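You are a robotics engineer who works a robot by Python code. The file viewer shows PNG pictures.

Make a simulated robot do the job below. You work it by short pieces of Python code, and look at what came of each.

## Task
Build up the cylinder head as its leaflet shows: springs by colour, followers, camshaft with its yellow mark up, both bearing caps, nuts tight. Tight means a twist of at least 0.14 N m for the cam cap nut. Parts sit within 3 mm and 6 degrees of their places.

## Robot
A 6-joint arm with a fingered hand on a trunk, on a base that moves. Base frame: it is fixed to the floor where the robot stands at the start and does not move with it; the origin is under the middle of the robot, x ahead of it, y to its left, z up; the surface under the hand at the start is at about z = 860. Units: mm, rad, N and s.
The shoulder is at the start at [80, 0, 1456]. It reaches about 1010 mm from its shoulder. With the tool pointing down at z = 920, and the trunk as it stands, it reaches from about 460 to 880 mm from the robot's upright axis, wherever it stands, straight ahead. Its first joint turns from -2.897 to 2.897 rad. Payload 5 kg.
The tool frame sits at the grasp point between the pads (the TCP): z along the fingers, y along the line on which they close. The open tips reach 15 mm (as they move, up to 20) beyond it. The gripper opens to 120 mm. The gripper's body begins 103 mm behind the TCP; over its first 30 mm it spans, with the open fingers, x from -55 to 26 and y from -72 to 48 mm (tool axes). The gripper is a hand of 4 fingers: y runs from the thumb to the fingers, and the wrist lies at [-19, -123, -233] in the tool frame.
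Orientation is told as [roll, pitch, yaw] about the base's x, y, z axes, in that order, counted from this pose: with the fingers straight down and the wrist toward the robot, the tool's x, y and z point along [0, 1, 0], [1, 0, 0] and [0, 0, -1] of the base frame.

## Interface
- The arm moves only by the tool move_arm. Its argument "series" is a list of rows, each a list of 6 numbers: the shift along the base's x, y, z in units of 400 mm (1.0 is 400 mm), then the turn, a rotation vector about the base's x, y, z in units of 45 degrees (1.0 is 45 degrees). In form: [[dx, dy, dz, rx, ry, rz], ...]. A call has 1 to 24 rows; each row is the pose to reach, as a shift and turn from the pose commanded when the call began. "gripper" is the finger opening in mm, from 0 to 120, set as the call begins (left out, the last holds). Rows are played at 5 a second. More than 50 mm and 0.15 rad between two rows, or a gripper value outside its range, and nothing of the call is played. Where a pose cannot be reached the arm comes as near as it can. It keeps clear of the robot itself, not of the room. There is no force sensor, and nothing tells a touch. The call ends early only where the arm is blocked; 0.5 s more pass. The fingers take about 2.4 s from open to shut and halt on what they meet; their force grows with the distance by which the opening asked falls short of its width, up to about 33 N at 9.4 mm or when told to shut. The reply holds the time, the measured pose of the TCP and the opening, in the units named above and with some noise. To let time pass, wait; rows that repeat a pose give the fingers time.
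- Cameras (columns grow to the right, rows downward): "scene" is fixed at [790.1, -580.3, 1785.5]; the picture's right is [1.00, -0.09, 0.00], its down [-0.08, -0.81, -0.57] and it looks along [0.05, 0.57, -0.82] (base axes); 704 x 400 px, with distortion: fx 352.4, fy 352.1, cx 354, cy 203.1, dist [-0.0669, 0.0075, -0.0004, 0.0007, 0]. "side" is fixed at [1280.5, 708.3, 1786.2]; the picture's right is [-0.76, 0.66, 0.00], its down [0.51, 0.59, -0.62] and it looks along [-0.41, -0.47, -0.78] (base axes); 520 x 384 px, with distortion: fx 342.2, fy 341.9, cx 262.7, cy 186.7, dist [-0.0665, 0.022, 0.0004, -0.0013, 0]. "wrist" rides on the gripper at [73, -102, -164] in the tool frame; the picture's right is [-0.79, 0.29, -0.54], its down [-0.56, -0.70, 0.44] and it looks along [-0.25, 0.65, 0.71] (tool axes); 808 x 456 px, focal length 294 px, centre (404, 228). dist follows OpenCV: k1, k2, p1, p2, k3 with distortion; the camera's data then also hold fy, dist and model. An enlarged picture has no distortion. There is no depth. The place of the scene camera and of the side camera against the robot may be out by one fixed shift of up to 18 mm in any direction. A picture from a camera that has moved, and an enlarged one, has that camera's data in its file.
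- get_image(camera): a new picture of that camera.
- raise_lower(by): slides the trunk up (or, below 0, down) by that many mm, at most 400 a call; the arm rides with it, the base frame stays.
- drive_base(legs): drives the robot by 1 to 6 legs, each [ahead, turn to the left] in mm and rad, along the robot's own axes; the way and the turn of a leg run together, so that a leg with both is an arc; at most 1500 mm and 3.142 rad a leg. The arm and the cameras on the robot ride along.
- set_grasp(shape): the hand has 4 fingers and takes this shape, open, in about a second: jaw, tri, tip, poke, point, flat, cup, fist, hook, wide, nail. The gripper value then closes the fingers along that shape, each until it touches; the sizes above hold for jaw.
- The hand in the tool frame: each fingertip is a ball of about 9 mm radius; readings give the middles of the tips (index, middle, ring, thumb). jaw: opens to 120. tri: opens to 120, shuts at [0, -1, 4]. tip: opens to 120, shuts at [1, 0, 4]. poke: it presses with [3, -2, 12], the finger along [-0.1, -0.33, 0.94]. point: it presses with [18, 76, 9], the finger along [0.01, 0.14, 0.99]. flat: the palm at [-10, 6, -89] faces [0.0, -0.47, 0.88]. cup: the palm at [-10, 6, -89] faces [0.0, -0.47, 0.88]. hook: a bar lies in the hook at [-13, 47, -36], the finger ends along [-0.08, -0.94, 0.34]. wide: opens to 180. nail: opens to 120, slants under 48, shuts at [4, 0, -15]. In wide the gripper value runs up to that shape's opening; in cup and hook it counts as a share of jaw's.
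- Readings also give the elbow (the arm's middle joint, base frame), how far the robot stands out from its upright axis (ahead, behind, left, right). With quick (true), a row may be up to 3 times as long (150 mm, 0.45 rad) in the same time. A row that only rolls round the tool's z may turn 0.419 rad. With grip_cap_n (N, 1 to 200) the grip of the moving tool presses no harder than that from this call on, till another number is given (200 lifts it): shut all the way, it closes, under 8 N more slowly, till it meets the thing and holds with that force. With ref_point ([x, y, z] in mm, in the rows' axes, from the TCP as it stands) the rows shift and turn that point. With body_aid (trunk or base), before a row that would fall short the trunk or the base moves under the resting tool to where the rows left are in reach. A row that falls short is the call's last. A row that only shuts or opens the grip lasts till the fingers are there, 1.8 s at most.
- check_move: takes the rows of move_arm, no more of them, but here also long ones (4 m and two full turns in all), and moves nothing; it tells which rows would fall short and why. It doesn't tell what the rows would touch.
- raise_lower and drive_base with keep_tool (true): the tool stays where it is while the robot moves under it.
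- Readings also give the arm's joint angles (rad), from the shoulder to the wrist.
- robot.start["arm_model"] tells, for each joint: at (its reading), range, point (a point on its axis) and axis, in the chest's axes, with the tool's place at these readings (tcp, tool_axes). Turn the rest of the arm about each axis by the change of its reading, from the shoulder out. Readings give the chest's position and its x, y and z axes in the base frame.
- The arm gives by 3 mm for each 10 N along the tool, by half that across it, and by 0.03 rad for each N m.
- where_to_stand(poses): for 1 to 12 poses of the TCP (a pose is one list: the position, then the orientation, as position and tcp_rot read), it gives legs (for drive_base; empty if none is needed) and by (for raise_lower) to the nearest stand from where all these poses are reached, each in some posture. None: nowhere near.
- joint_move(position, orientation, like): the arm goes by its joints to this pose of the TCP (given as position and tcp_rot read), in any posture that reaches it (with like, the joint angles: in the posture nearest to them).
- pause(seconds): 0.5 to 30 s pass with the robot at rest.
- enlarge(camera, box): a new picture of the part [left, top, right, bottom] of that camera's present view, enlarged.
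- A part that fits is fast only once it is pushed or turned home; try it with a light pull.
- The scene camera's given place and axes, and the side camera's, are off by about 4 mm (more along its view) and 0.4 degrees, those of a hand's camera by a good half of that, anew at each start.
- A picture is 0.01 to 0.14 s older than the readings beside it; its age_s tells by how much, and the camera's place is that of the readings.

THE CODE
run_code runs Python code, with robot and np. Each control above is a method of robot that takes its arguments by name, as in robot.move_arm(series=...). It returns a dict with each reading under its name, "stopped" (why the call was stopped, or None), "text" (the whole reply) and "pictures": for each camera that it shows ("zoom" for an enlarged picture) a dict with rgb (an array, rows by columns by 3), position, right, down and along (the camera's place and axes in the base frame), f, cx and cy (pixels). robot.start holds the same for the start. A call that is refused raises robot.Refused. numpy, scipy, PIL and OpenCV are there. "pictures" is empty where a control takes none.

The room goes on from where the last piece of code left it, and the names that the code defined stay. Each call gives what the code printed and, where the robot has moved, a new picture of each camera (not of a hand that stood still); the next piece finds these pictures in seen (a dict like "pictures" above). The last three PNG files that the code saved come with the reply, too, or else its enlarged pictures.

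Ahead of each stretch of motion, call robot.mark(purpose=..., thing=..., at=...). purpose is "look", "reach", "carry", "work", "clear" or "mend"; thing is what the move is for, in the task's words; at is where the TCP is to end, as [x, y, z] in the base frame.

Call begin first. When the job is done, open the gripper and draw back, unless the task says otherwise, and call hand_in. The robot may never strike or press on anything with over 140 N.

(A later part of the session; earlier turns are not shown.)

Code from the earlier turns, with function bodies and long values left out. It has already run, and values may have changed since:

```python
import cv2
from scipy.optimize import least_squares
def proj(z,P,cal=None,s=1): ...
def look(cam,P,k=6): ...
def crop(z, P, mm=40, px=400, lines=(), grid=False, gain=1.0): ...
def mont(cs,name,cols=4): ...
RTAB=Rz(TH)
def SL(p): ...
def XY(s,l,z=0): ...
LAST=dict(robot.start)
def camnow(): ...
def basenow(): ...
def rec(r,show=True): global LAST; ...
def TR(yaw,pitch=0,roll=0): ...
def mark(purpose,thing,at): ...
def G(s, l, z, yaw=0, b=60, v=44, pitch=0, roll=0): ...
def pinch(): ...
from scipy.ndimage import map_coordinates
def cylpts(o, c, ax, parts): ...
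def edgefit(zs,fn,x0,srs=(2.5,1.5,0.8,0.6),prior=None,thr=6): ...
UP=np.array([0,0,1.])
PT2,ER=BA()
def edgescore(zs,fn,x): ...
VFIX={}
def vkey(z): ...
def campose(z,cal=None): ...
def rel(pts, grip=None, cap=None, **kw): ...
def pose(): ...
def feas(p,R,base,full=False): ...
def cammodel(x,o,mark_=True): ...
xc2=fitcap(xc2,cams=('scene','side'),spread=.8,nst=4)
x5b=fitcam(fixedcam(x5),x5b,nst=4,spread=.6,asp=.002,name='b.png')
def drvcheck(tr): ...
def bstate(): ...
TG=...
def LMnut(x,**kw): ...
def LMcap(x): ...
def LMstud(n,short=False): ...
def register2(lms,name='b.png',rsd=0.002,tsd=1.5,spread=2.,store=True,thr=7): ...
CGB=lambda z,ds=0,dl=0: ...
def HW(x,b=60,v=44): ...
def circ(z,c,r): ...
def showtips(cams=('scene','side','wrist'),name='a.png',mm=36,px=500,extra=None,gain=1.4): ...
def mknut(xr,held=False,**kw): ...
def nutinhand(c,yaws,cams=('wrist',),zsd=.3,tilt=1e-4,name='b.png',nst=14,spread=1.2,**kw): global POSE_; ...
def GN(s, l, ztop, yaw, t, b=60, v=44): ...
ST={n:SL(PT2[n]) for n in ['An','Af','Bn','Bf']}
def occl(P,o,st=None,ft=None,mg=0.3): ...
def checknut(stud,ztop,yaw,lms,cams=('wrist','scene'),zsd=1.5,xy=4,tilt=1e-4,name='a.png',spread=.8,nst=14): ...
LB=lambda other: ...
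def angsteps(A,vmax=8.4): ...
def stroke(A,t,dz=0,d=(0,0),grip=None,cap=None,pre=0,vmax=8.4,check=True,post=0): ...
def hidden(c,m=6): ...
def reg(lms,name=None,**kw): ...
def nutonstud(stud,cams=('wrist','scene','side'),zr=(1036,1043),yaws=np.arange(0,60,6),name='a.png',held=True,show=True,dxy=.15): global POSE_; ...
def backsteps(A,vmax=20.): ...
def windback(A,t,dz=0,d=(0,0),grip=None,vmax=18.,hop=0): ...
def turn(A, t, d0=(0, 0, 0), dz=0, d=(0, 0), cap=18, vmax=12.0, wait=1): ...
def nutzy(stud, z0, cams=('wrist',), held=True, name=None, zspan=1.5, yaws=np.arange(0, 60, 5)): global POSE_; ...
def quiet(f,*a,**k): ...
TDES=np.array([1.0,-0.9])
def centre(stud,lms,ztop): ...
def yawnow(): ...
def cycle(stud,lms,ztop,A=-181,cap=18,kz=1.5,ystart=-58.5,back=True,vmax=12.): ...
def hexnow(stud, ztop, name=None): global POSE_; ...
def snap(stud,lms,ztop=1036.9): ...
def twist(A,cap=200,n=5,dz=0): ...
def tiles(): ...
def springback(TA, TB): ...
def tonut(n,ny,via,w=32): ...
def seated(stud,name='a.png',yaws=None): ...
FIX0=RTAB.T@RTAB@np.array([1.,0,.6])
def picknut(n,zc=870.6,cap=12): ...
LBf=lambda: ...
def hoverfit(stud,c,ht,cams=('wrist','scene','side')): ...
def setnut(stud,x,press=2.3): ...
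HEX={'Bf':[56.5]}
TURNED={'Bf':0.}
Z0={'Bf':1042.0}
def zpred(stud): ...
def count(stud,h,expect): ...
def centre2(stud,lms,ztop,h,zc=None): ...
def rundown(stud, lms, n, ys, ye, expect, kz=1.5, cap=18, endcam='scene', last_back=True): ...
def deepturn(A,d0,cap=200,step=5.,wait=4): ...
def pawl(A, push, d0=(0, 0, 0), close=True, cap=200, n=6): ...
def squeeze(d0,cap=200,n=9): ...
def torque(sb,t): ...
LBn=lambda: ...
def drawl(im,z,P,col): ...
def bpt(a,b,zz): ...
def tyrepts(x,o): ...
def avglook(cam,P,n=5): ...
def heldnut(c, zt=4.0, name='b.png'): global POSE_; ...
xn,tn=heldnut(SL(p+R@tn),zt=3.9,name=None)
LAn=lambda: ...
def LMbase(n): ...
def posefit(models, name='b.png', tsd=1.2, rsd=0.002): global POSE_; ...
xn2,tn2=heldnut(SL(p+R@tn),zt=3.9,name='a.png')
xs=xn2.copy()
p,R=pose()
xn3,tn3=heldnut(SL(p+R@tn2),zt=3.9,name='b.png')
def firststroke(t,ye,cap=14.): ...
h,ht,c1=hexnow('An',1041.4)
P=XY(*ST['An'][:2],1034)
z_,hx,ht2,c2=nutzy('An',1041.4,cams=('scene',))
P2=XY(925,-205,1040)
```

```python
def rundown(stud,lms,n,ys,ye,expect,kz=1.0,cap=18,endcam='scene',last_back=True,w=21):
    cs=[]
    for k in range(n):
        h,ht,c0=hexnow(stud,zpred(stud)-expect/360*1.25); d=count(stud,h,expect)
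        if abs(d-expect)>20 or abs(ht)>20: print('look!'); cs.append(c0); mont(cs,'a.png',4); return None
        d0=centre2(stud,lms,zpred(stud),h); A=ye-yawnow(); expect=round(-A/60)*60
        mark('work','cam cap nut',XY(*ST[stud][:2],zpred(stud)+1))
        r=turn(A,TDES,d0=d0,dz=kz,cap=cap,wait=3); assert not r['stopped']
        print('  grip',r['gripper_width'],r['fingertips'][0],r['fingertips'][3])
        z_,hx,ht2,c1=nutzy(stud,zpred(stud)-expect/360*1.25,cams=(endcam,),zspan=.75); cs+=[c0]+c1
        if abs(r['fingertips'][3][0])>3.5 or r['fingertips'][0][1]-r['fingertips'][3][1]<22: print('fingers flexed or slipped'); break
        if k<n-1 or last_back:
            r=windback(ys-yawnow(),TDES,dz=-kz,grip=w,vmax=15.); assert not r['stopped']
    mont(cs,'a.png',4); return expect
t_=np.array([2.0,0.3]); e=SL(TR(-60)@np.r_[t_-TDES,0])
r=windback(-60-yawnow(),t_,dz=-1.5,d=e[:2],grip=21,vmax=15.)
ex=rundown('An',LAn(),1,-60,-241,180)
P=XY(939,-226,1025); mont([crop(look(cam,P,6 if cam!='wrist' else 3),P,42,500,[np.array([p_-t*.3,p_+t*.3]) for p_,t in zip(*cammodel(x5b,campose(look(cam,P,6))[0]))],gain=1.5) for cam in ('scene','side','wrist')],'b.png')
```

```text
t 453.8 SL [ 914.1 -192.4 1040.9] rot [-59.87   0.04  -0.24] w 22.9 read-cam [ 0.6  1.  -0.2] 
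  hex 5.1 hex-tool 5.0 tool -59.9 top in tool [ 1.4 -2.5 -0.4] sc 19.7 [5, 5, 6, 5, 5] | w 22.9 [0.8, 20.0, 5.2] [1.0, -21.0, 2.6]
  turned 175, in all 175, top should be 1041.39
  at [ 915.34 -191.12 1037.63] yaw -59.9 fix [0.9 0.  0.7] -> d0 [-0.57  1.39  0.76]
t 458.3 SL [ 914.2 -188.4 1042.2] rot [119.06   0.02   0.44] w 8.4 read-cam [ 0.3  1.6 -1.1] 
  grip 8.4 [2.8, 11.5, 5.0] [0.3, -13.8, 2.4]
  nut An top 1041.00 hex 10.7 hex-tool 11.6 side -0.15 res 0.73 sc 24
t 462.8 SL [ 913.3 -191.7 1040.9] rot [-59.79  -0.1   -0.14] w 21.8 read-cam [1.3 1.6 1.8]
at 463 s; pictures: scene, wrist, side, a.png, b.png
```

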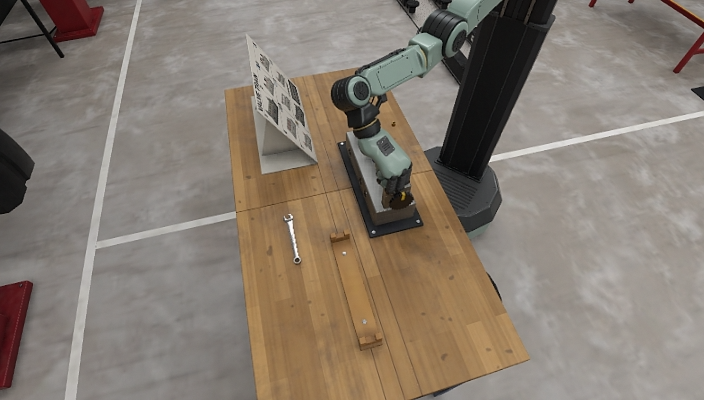

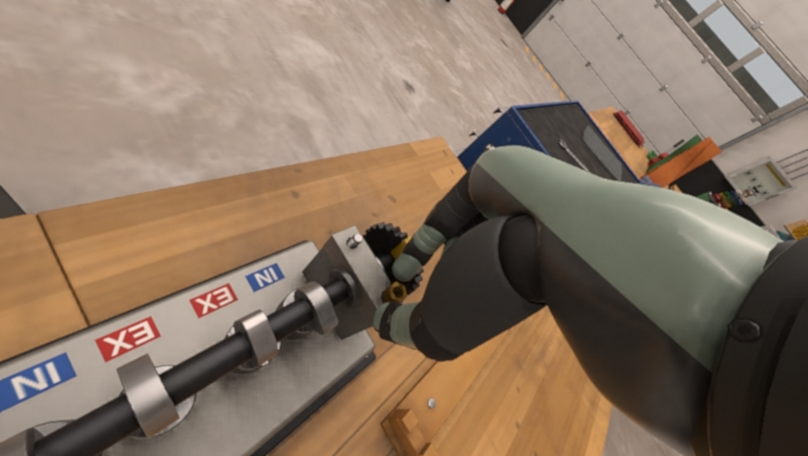

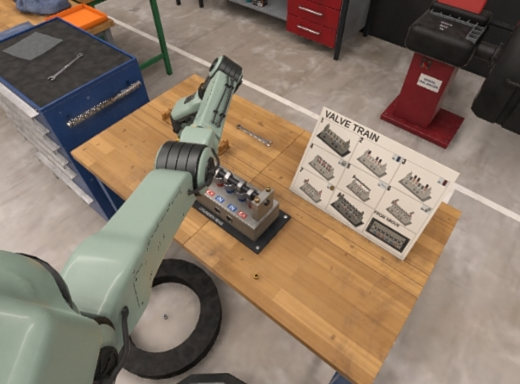

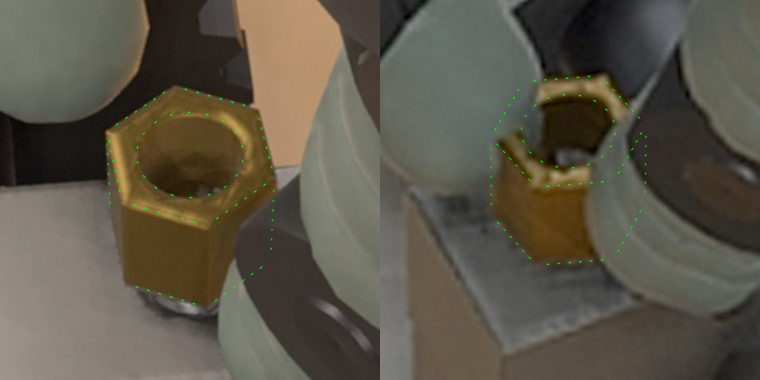

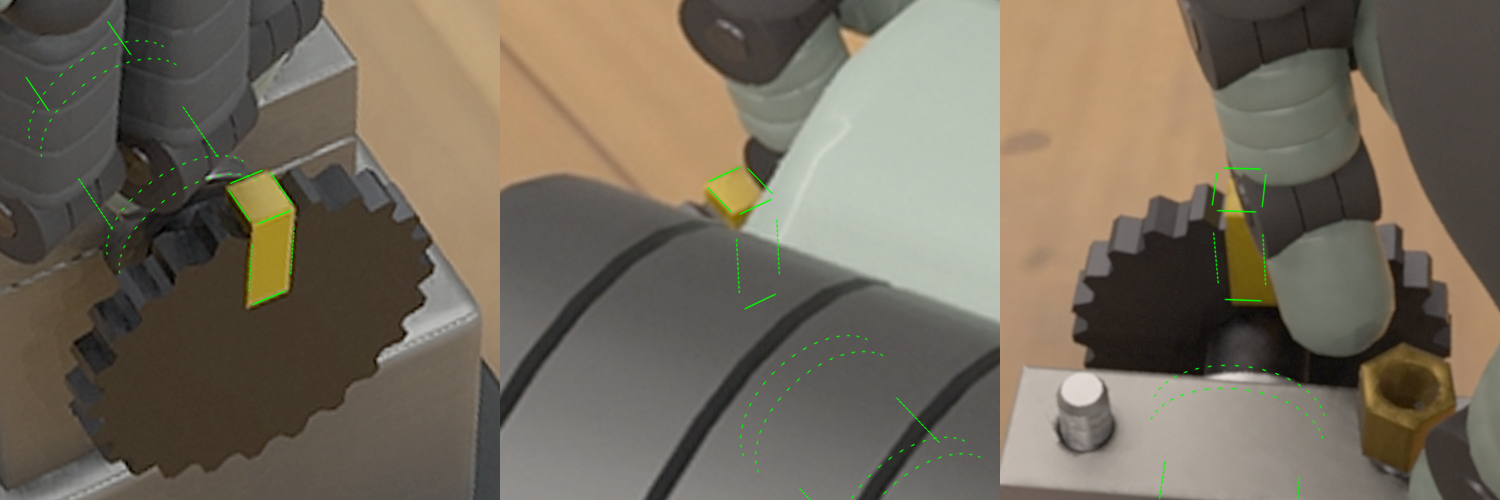

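```python
def markangle(cams=('scene',),name=None):
    P=XY(939,-226,1028); zs=[look(cam,P,6) for cam in cams]; X=lambda v: np.r_[x5b[0],x5b[1]+v[1],x5b[2:5],v[0]]
    fn=lambda v,o:[a[-84:] for a in cammodel(X(v),o)]; out=[]
    for a0 in np.radians(np.arange(-6,11,2.)):
        v,e,n_=edgefit(zs,fn,[a0,0],prior=[.1,1],srs=(1.2,.7,.5)); out.append((edgescore(zs,fn,v),tuple(v)))
    sc,v=max(out); print('mark %.2f deg, axial %.2f'%(np.degrees(v[0]),v[1]))
    if name: mont([crop(z,P,30,500,[np.array([p_-t*.3,p_+t*.3]) for p_,t in zip(*fn(v,campose(z)[0]))],gain=1.4) for z in zs],name)
markangle()
ex=rundown('An',LAn(),5,-60,-241,ex,last_back=False)
markangle()
```

```text
mark 2.20 deg, axial -0.33
  hex 3.7 hex-tool 3.4 tool -59.8 top in tool [ 1.2 -2.5  0.6] sc 21.0 [4, 7, 6, 10, 7] | w 21.8 [1.7, 19.4, 5.6] [-0.7, -20.8, 4.6]
  turned 181, in all 356, top should be 1040.76
  at [ 915.69 -190.52 1038.51] yaw -59.8 fix [ 1.7 -0.   1.6] -> d0 [-0.92  0.8  -0.75]
t 467.6 SL [ 914.4 -188.  1043.2] rot [118.69  -0.01   0.55] w 8.6 read-cam [ 0.6  0.1 -0.8] 
  grip 8.6 [2.0, 11.8, 5.4] [1.4, -14.1, 3.1]
  nut An top 1040.16 hex 5.9 hex-tool 7.2 side 0.07 res 0.91 sc 24
t 472.0 SL [ 912.8 -189.2 1041.4] rot [-59.84   0.19  -0.13] w 24.1 read-cam [ 0.2  0.9 -0.1] 
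  hex 58.5 hex-tool -1.7 tool -59.8 top in tool [ 1.  -0.2  2.1] sc 20.1 [58, 58, 58, 1, 1] | w 24.1 [1.8, 19.6, 5.1] [0.3, -21.1, 3.6]
  turned 185, in all 542, top should be 1040.12
  at [ 914.53 -188.8  1038.87] yaw -59.9 fix [ 1.2 -0.7  1.4] -> d0 [ 0.24 -0.93 -1.75]
t 476.8 SL [ 913.8 -186.  1040.4] rot [118.7   -0.41   0.38] w 9.9 read-cam [ 1.8 -0.9 -0.7] 
  grip 9.9 [3.0, 12.7, 5.3] [-1.3, -14.4, 2.9]
  nut An top 1039.56 hex 11.5 hex-tool 12.8 side 0.23 res 0.77 sc 25
t 481.3 SL [ 913.9 -190.4 1040.9] rot [-59.53  -0.     0.08] w 23.3 read-cam [-1.3 -0.1 -0.4] 
  hex 13.1 hex-tool 12.7 tool -59.5 top in tool [ 1.3 -0.4  1.7] sc 19.8 [13, 12, 15, 12, 10] | w 23.3 [1.2, 19.8, 4.7] [0.3, -20.8, 3.2]
  turned 165, in all 707, top should be 1039.55
  at [ 914.33 -189.04 1037.64] yaw -59.6 fix [0.1 0.  0.8] -> d0 [ 0.44 -0.69 -0.74]
t 486.0 SL [ 914.1 -186.4 1041. ] rot [118.62  -0.04   0.54] w 9.0 read-cam [ 1.7  0.1 -1.4] 
  grip 9.0 [7.0, 11.4, 5.4] [0.1, -14.5, 3.5]
  nut An top 1038.92 hex 18.1 hex-tool 19.5 side 0.18 res 0.76 sc 24
t 490.6 SL [ 913.9 -193.2 1039. ] rot [-59.91  -0.03   0.06] w 19.6 read-cam [-1.2  0.8 -1. ] 
  hex 13.1 hex-tool 13.0 tool -59.9 top in tool [ 1.7 -2.7 -0.3] sc 21.0 [13, 13, 13, 13, 12] | w 19.6 [1.8, 20.1, 5.0] [-0.4, -21.2, 4.1]
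  turned 180, in all 887, top should be 1038.92
  at [ 915.39 -190.87 1035.71] yaw -59.9 fix [1.  0.9 0.9] -> d0 [-0.62  1.14  1.19]
t 495.1 SL [ 912.7 -187.6 1040.2] rot [119.11   0.15   0.45] w 7.3 read-cam [ 2.5 -0.8  0.5] 
  grip 7.3 [2.2, 11.8, 4.9] [-1.5, -14.6, 3.1]
  nut An top 1038.34 hex 12.1 hex-tool 13.0 side 0.23 res 0.72 sc 25
t 499.6 SL [ 913.9 -190.3 1040. ] rot [-60.03  -0.09  -0.11] w 23.9 read-cam [-0.5  0.1  0. ] 
  hex 13.0 hex-tool 13.0 tool -60.0 top in tool [ 1.  -0.8  2.2] sc 21.4 [13, 12, 11, 11, 11] | w 23.9 [2.5, 20.6, 4.3] [0.4, -20.8, 3.3]
  turned 180, in all 1067, top should be 1038.30
  at [ 914.93 -189.09 1037.28] yaw -60.1 fix [ 0.6 -0.1  1.3] -> d0 [-0.16 -0.64 -0.38]
t 505.1 SL [ 911.5 -183.4 1044.3] rot [118.88  -0.17   0.5 ] w 6.1 read-cam [ 2.4 -0.1 -0.8] 
  grip 6.1 [3.0, 8.8, 4.6] [-8.0, -0.1, -2.2]
  nut An top 1037.63 hex 31.9 hex-tool -27.0 side 0.35 res 0.65 sc 30
fingers flexed or slipped
mark 2.74 deg, axial -0.91
at 505 s; pictures: scene, wrist, side, a.png
```

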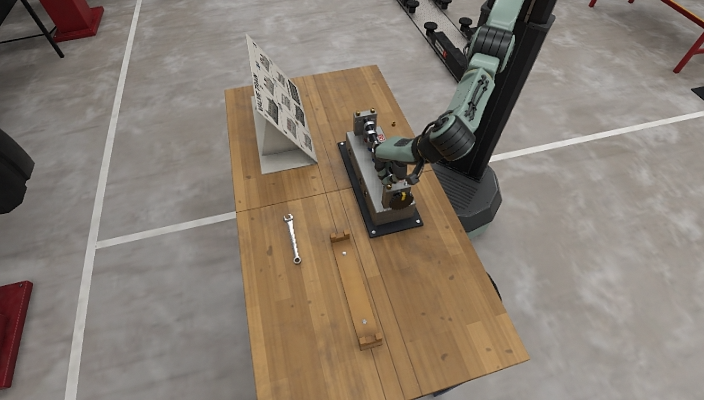

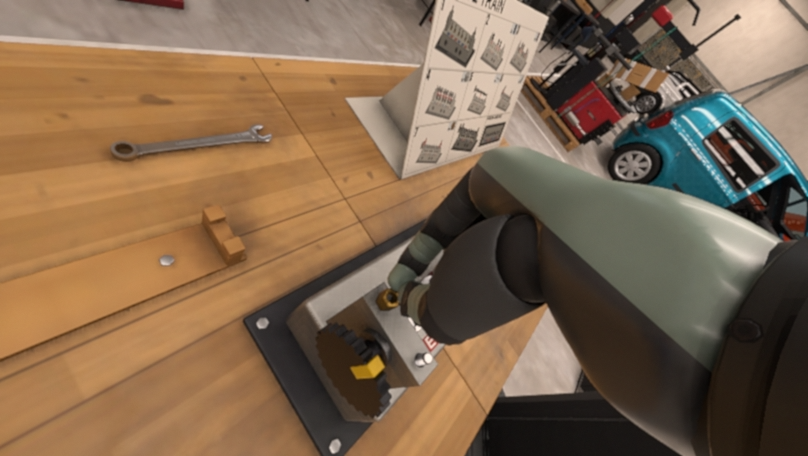

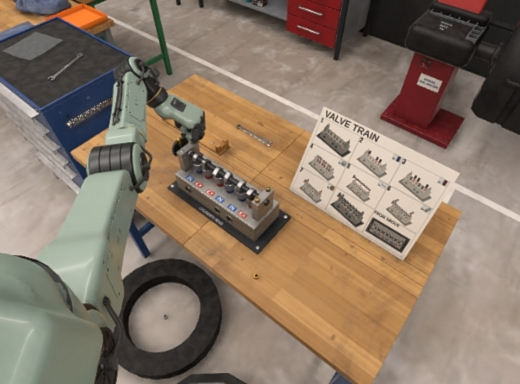

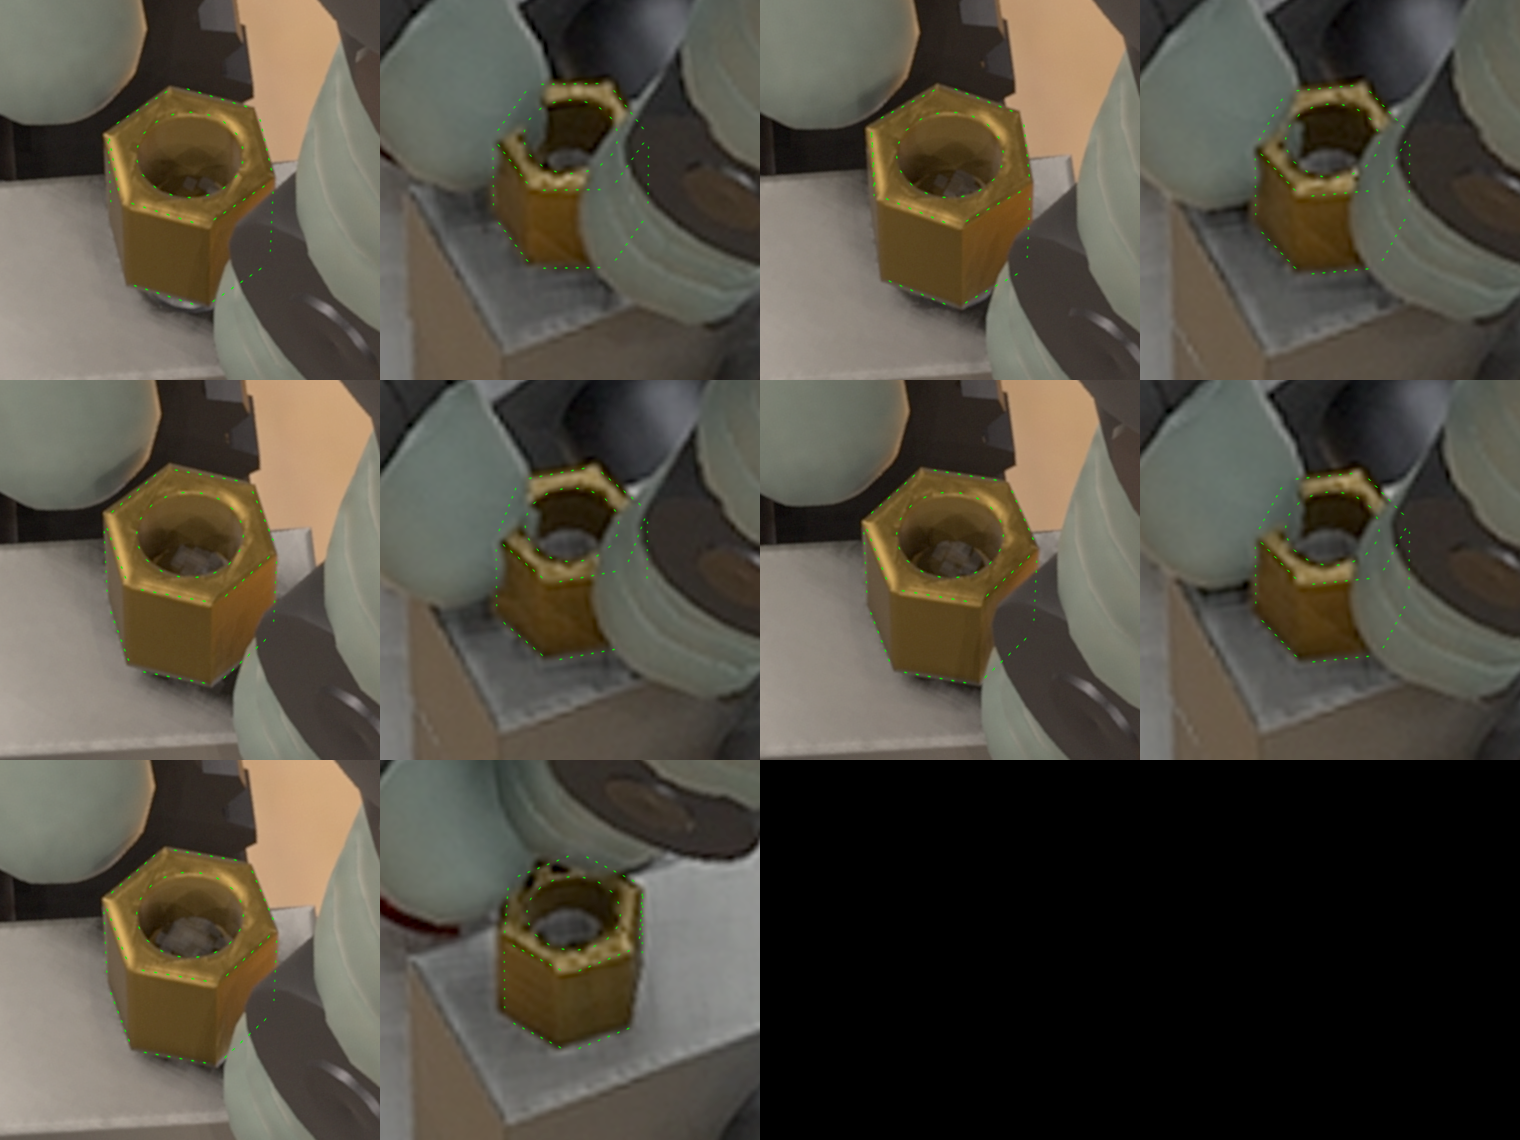

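```python
mark('mend','cam cap nut',XY(*ST['An'][:2],1041))
r=rel([(0,0,0)],grip=21)
h,ht,c0=hexnow('An',1037.65); z_,hx,ht2,c1=nutzy('An',1037.6,cams=('scene',))
d0=centre2('An',LAn(),1037.65,h); markangle()
P2=XY(925,-205,1040); mont([c0]+c1+[crop(look('scene',P2,6),P2,45,380,gain=1.6),crop(look('side',P2,6),P2,45,380,gain=1.6)],'a.png')
```

```text
t 506.6 SL [ 912.7 -187.1 1041.7] rot [119.17   0.09   0.09] w 20.0 read-cam [ 1.3 -0.6 -1.2] 
pinch [ 913.01 -188.71 1037.72] [1.2, 19.4, 4.8] [-0.2, -21.7, 4.0]
  hex 0.6 hex-tool 1.5 tool -240.8 top in tool [ 0.2 -1.4  3.3] sc 20.9 [1, 1, 1, 1, 1] | w 20.0 [1.2, 19.4, 4.8] [-0.2, -21.7, 4.0]
  nut An top 1037.80 hex 59.0 hex-tool -0.2 side 0.00 res 0.61 sc 28
  at [ 913.93 -189.54 1037.89] yaw 119.2 fix [ 1.5 -1.   0.2] -> d0 [ 0.84 -0.19 -0.99]
mark 2.59 deg, axial -1.00
at 507 s; pictures: scene, wrist, side, a.png
```

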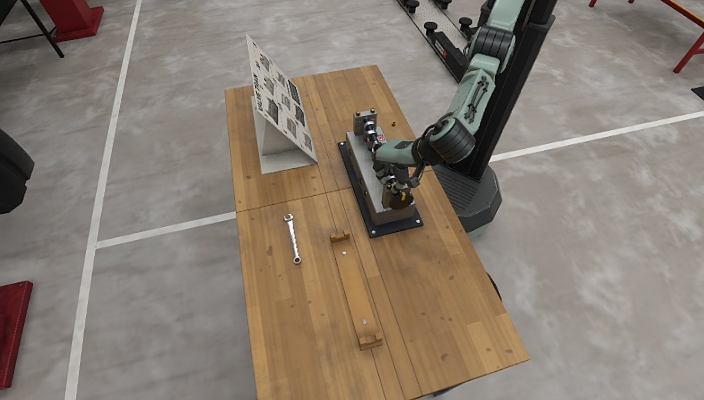

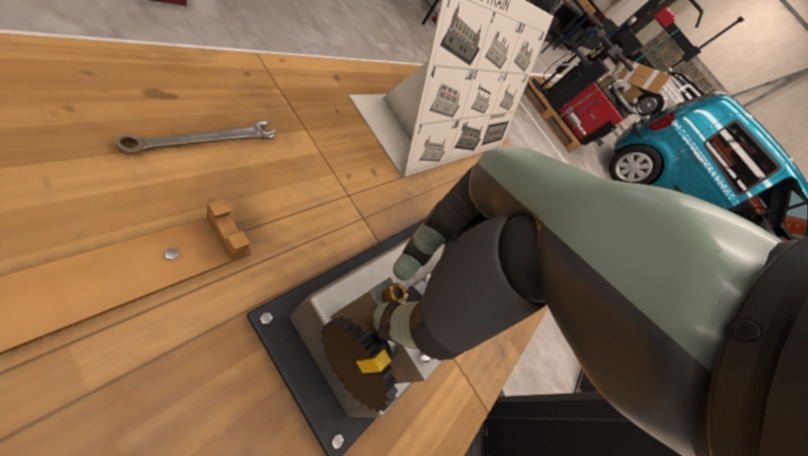

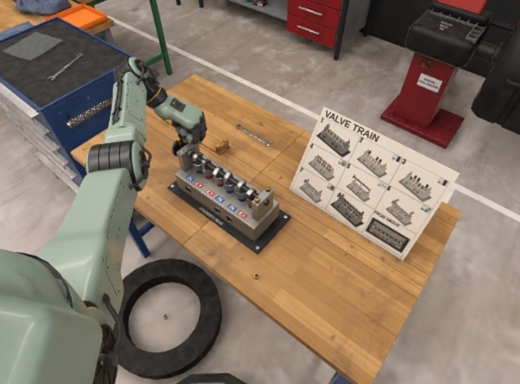

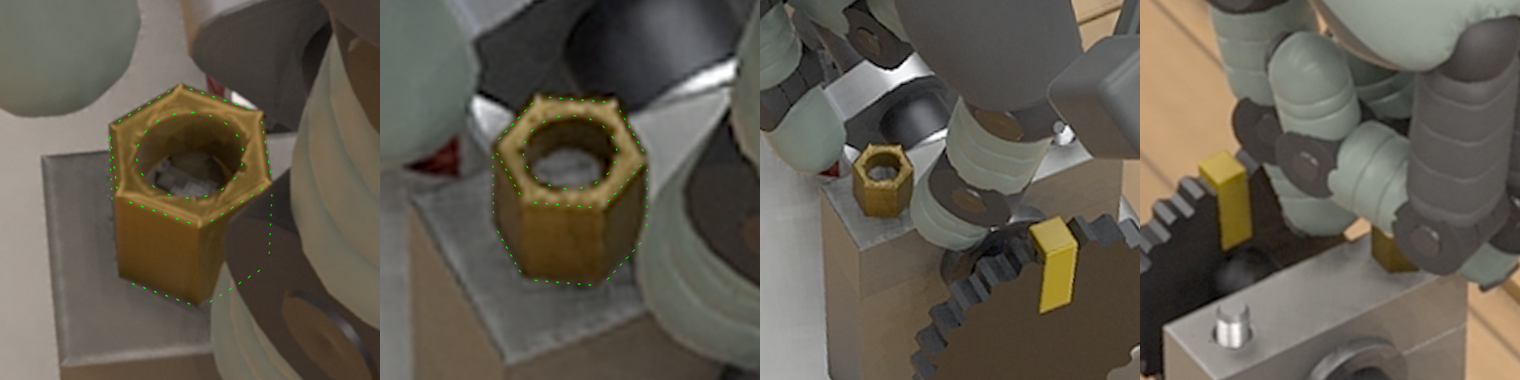

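```python
HEX['An'].append(0.6+180); TURNED['An']=1199.-180   # bookkeeping: the next count adds the 180 back
HEX['An'][-1]=0.6
r=windback(-60-yawnow(),TDES,dz=-1.2,d=d0[:2]+[-.5,1.],vmax=15.)
markangle(); ZMIN=1036.5
ex=rundown('An',LAn(),1,-60,-241,180,kz=.4,cap=12,last_back=False); markangle()
```

```text
t 510.0 SL [ 914.1 -191.1 1040. ] rot [-60.08  -0.06  -0.04] w 20.0 read-cam [-0.6  1.3 -0.3] 
mark 2.76 deg, axial -0.96
  hex 58.8 hex-tool -1.1 tool -60.1 top in tool [ 0.7 -1.2  2.1] sc 21.3 [59, 57, 59, 57, 57] | w 20.0 [1.2, 19.4, 4.8] [-0.2, -21.7, 4.0]
  turned 182, in all 1201, top should be 1037.83
  at [ 915.36 -189.25 1036.59] yaw -60.1 fix [0.9 0.5 0.7] -> d0 [-0.59 -0.48 -0.09]
t 515.2 SL [ 914.9 -182.8 1039.6] rot [118.53  -0.25   0.17] w 4.2 read-cam [ 1.2  0.2 -0. ] 
  grip 4.2 [3.0, 8.8, 3.5] [-8.6, -8.5, 1.0]
  nut An top 1037.10 hex 0.7 hex-tool 2.2 side 0.12 res 0.52 sc 25
fingers flexed or slipped
mark 3.03 deg, axial -1.05
at 515 s; pictures: scene, wrist, side, a.png
```

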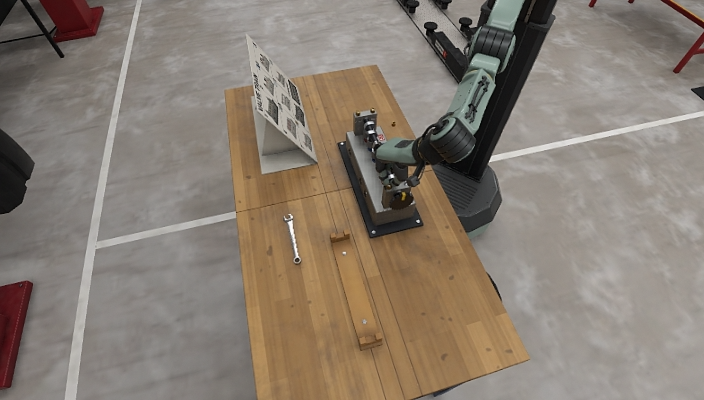

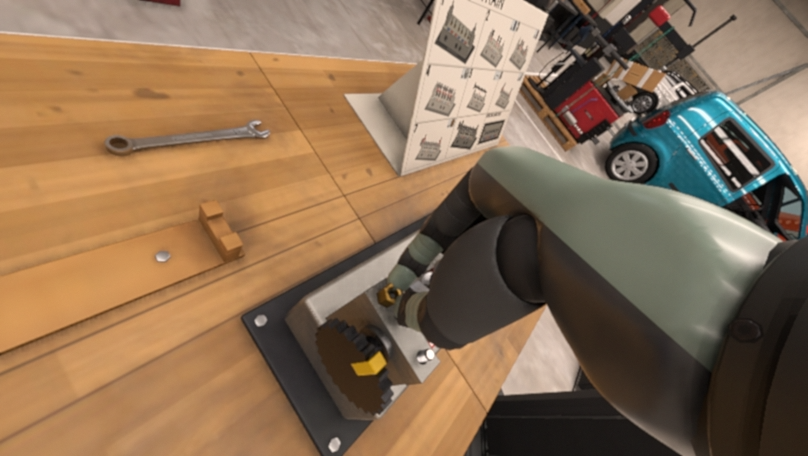

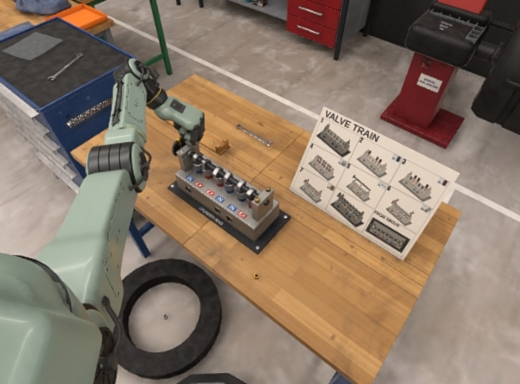

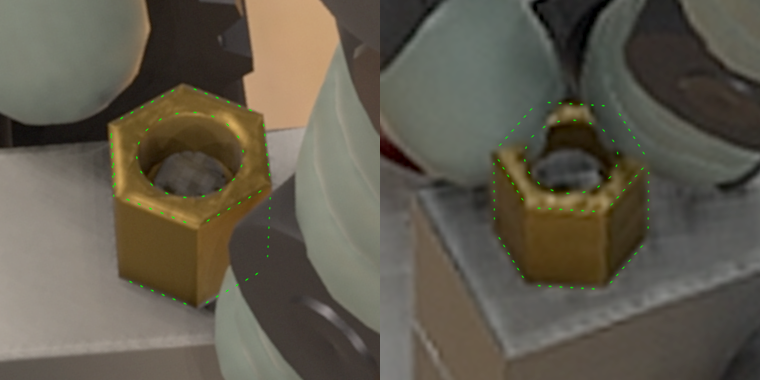

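```python
mark('work','cam cap nut',XY(*ST['An'][:2],1039))
r=rel([(0,0,0)],grip=20)
h,ht,c0=hexnow('An',1037.2); z_,hx,ht2,c1=nutzy('An',1037.2,cams=('scene',)); d0=centre2('An',LAn(),1037.2,h)
ys=-60+((h+30)%60-30)-3; ys=min(ys,-60); print('start at',ys)
r=windback(ys-yawnow(),TDES,dz=d0[2]-.6,d=d0[:2]+[-.5,1.3],vmax=13.,hop=4.5)
h,ht,c2=hexnow('An',1037.2); d0=centre2('An',LAn(),1037.2,h,zc=1034.5); markangle(); mont([c0]+c1+[c2],'a.png')
```

```text
t 516.7 SL [ 911.7 -189.6 1040.1] rot [118.93   0.26   0.28] w 21.6 read-cam [ 1.   3.  -2.2] 
pinch [ 911.96 -191.13 1036.11] [0.4, 19.1, 4.8] [0.0, -19.7, 4.2]
  hex 49.8 hex-tool -9.1 tool -241.1 top in tool [-0.7 -1.5  3.7] sc 23.2 [50, 49, 50, 50, 49] | w 21.6 [0.4, 19.1, 4.8] [0.0, -19.7, 4.2]
  nut An top 1037.17 hex 55.5 hex-tool -3.4 side 0.01 res 0.51 sc 29
  at [ 912.88 -189.34 1036.71] yaw 119.0 fix [1.6 1.3 0.4] -> d0 [ 1.89 -0.38 -0.21]
start at -73.20310170840744
t 520.1 SL [ 914.3 -189.2 1039.3] rot [-72.95  -0.08   0.01] w 21.6 read-cam [-0.8  0.8  0.1] 
  hex 52.2 hex-tool 5.2 tool -72.9 top in tool [-0.1 -0.4  2.6] sc 22.2 [52, 53, 52, 52, 50] | w 21.6 [1.9, 19.1, 4.8] [0.0, -19.7, 4.2]
  at [ 915.73 -188.39 1036.43] yaw -73.0 fix [ 0.8 -0.4  1.1] -> d0 [-0.96 -1.33 -1.93]
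mark 3.12 deg, axial -0.99
at 520 s; pictures: scene, wrist, side, a.png
```

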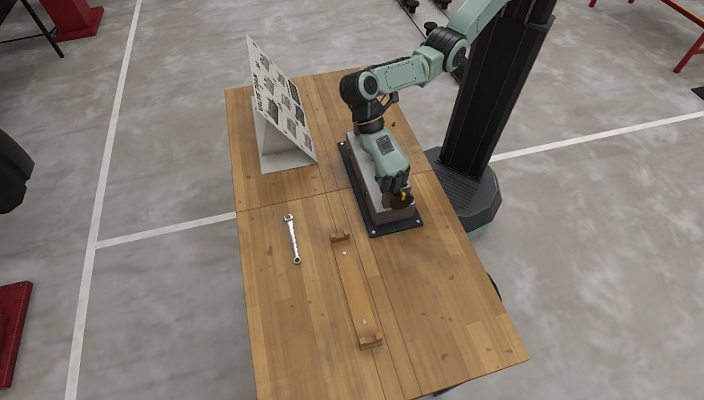

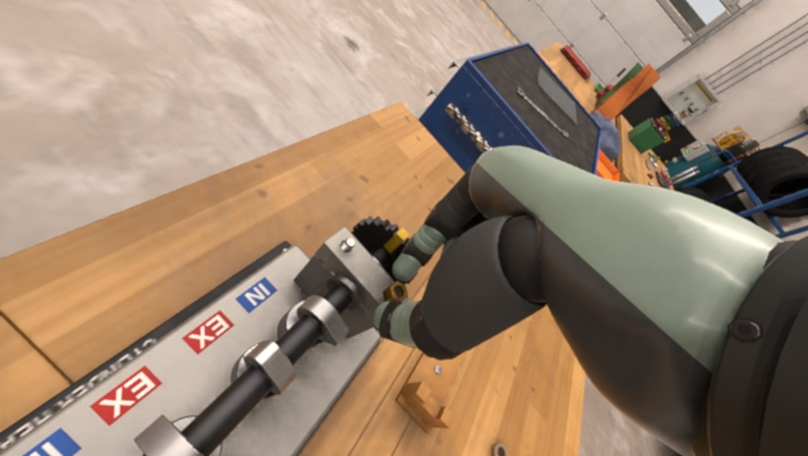

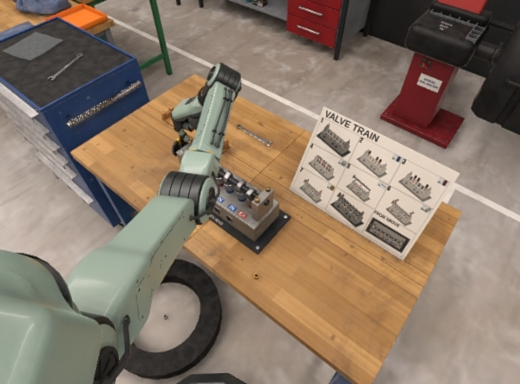

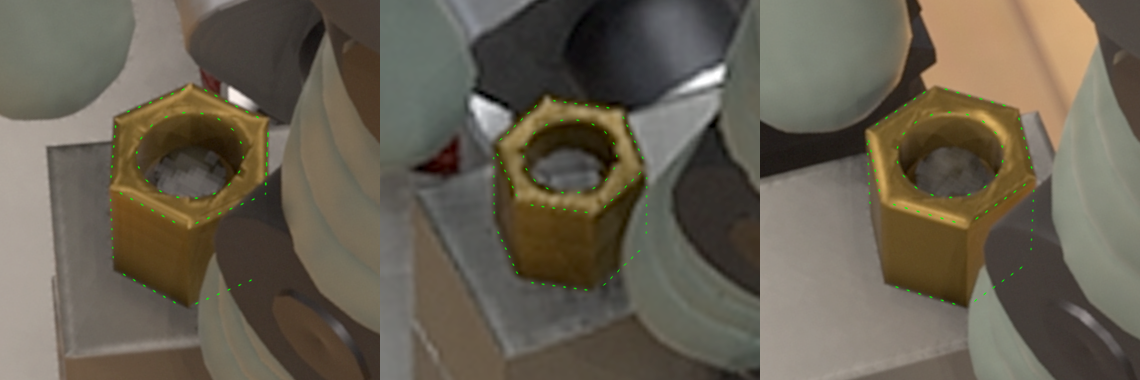

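```python
r=deepturn(-49,d0+[0,0,.3],cap=24,wait=7,step=7)
s1=snap('An',LAn()); mont(s1['cs'],'a.png',3); markangle()
```

```text
t 523.4 SL [ 913.5 -191.5 1036.6] rot [-121.95   -0.6     0.41] w 5.8 read-cam [0.2 0.5 1.6] 
  centre-stud [ 0.72 -2.31 -4.76] ypr [-122.05   -0.52    0.45]
  hex 29.1 hex-tool -28.9 tool -122.0 top in tool [-0.9 -3.  -0.5] sc 21.7 [29, 30, 29, 29, 29] | w 5.8 [3.6, 10.3, 4.9] [-6.6, -13.5, 3.3]
mark 3.11 deg, axial -0.98
at 523 s; pictures: scene, wrist, side, a.png
```

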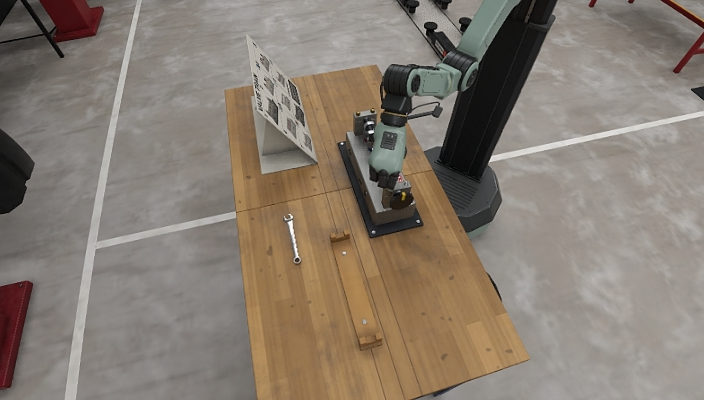

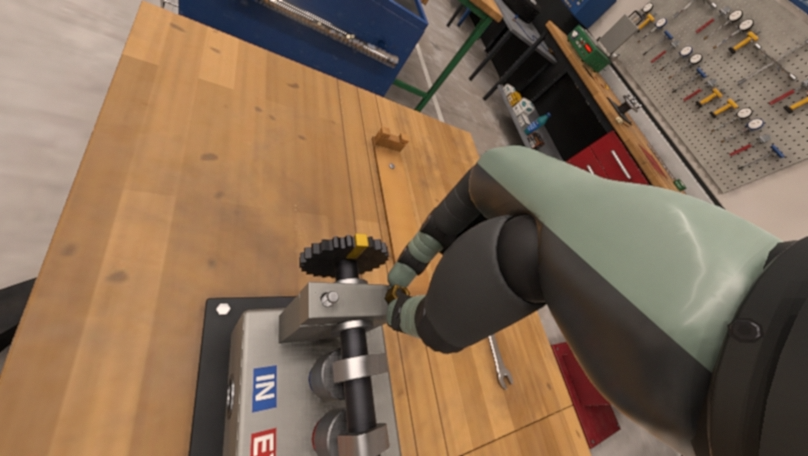

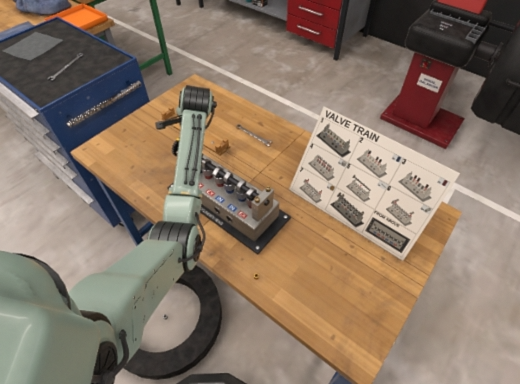

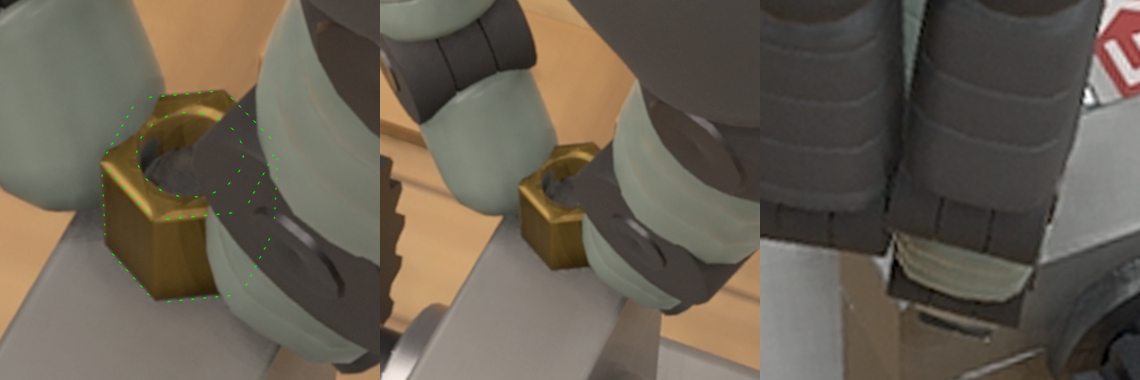

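```python
def finaltight(stud,lms,ys,w=20,lean=4.,d=(0,0),dz=0.):
    pawl.stud=stud; mark('work','cam cap nut',XY(*ST[stud][:2],1038))
    r=windback(ys-yawnow(),TDES,dz=dz,d=d,grip=w,vmax=10.)
    h,ht,c0=hexnow(stud,1036.85); d0=centre2(stud,lms,1036.85,h,zc=1034.6); assert abs(ht)<9
    squeeze(d0); twist(-24+max(ht,0)*.5,n=6,dz=.3)
    s1=snap(stud,lms); assert s1['ht']>8 or s1['ht']<-25
    pawl(-5,lean,close=False,n=4); s2=snap(stud,lms); mont([c0]+s1['cs'][:1]+s2['cs'],'a.png',5); return h,s1['h'],s2['h']
print(finaltight('An',LAn(),-89.5,dz=.8,d=(1.0,.8))); TL=tiles(); markangle()
```

```text
t 525.8 SL [ 914.4 -190.1 1037.9] rot [-89.28   0.06  -0.05] w 22.3 read-cam [-0.6  1.1  0.4] 
  hex 27.0 hex-tool -3.8 tool -89.3 top in tool [ 0.3 -1.4  1.8] sc 22.5 [27, 27, 32, 31, 30] | w 22.3 [2.3, 18.7, 5.2] [-0.7, -19.3, 2.8]
  at [ 915.71 -189.88 1035.07] yaw -89.3 fix [ 0.4 -0.7  1.1] -> d0 [-0.94  0.15 -0.47]
t 527.8 SL [ 912.4 -190.4 1039.2] rot [-89.71   0.01   0.04] w 7.4 read-cam [-0.4  1.7 -1.5] 
pinch [ 912.87 -188.85 1035.24] [3.2, 11.2, 5.1] [-0.5, -14.3, 3.1]
t 529.3 SL [ 913.3 -191.5 1037.6] rot [-113.35   -0.34    0.55] w 6.9 read-cam [0.8 0.4 0.8] 
  centre-stud [ 0.54 -0.97 -3.35] ypr [-113.45   -0.25    0.59]
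  hex 28.5 hex-tool 21.9 tool -113.5 top in tool [ 0.1 -2.1  1. ] sc 20.9 [28, 28, 29, 30, 30] | w 6.9 [4.5, 10.7, 4.9] [-5.3, -13.9, 1.7]
t 530.4 SL [ 913.4 -190.4 1037.8] rot [-118.05   -0.21    0.66] w 6.6 read-cam [ 0.6 -0.9  0.7] 
  centre-stud [ 0.45 -0.73 -2.66] ypr [-118.16   -0.13    0.69]
  hex 29.3 hex-tool 27.4 tool -118.2 top in tool [-0.  -2.   1.6] sc 21.5 [29, 30, 29, 29, 30] | w 6.6 [4.5, 10.7, 4.9] [-5.3, -13.9, 1.7]
(np.float64(26.965087902302418), np.float64(28.495485159005028), np.float64(29.25610480519741))
mark 3.12 deg, axial -0.98
at 530 s; pictures: scene, wrist, side, a.png
```

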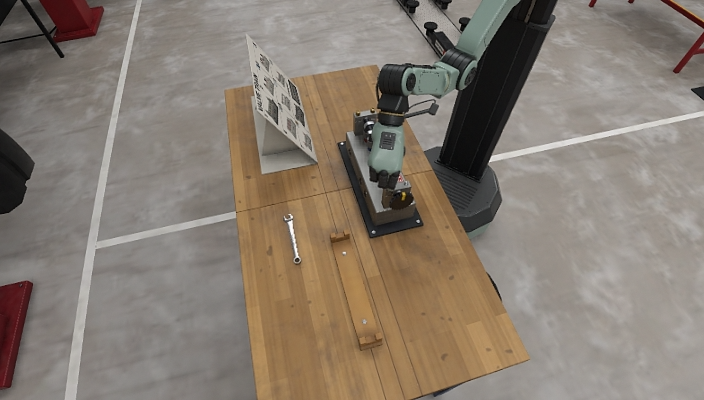

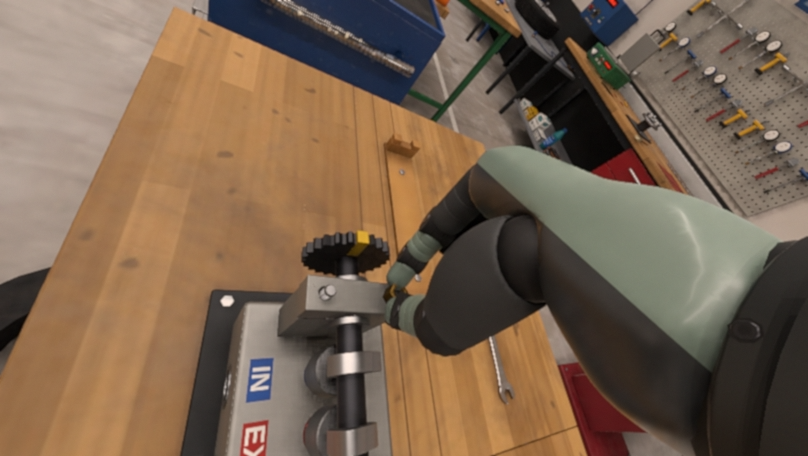

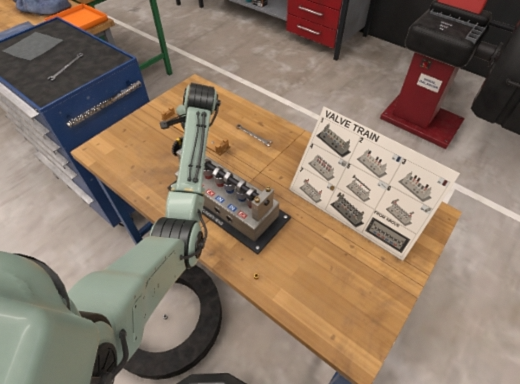

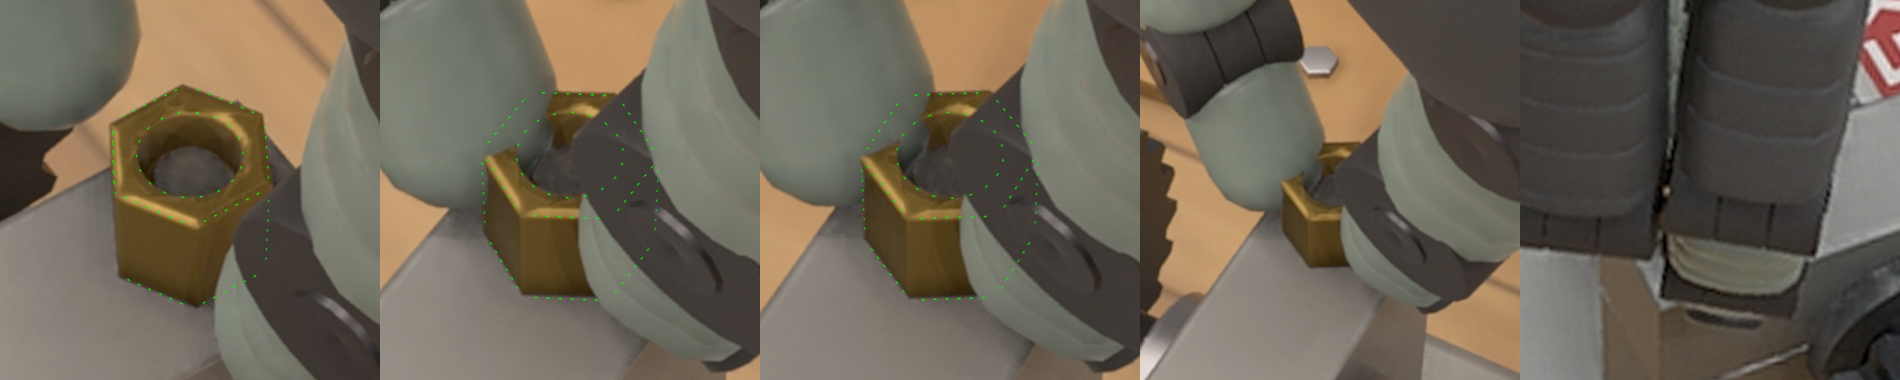

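```python
mark('clear','cam cap nut',pose()[0])
r=rel([(0,0,0)],grip=22)
TU=tiles(); sb=springback(TL,TU); torque(sb,(0,-2.))
h,ht,c3=hexnow('An',1036.85); z_,hx,ht2,c1=nutzy('An',1036.9,cams=('wrist',)); mont([c3]+c1,'a.png'); markangle()
bn=basenow()
for y in (-55.3,-115.3,-175.3): print(y,feas(*G(*TG['n4'],y)[:2],bn,True))
```

```text
t 531.9 SL [ 908.3 -187.6 1038.1] rot [-118.49    0.08    0.23] w 21.7 read-cam [0.7 0.3 1.7] 
pinch [ 909.5  -186.54 1034.08] [1.2, 20.3, 5.2] [-0.9, -21.0, 3.0]
274 features, res 0.37 pinch shift (tool) [-5.6  -0.8  -0.44] turn deg (SL) [ 0.42   0.288 -0.533] -> twist 0.31 N m
force on the hand (tool) [37.2  5.   1.4] twist about the TCP 0.31, about the nut 0.38
  hex 29.4 hex-tool 27.8 tool -118.5 top in tool [ 5.9 -1.7  1.3] sc 23.7 [29, 29, 29, 29, 29] | w 21.7 [1.2, 20.3, 5.2] [-0.9, -21.0, 3.0]
  nut An top 1036.70 hex 28.5 hex-tool 27.0 side 0.86 res 0.58 sc 23
mark 3.14 deg, axial -0.97
-55.3 None
-115.3 (np.float64(165.40385348868904), array([ 0.87412466, -0.02304559,  0.        ,  1.98722974,  0.62243788, -1.71803408, -1.10692476]), np.float64(268.0310558421836), np.float64(165.40385348868904))
-175.3 (np.float64(196.6611501369532), array([ 0.5945683 , -0.23938382,  0.        ,  2.19382631, -0.02920472, -1.30930795,  0.04521812]), np.float64(265.8046501350049), np.float64(196.6611501369532))
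at 532 s; pictures: scene, wrist, side, a.png
```

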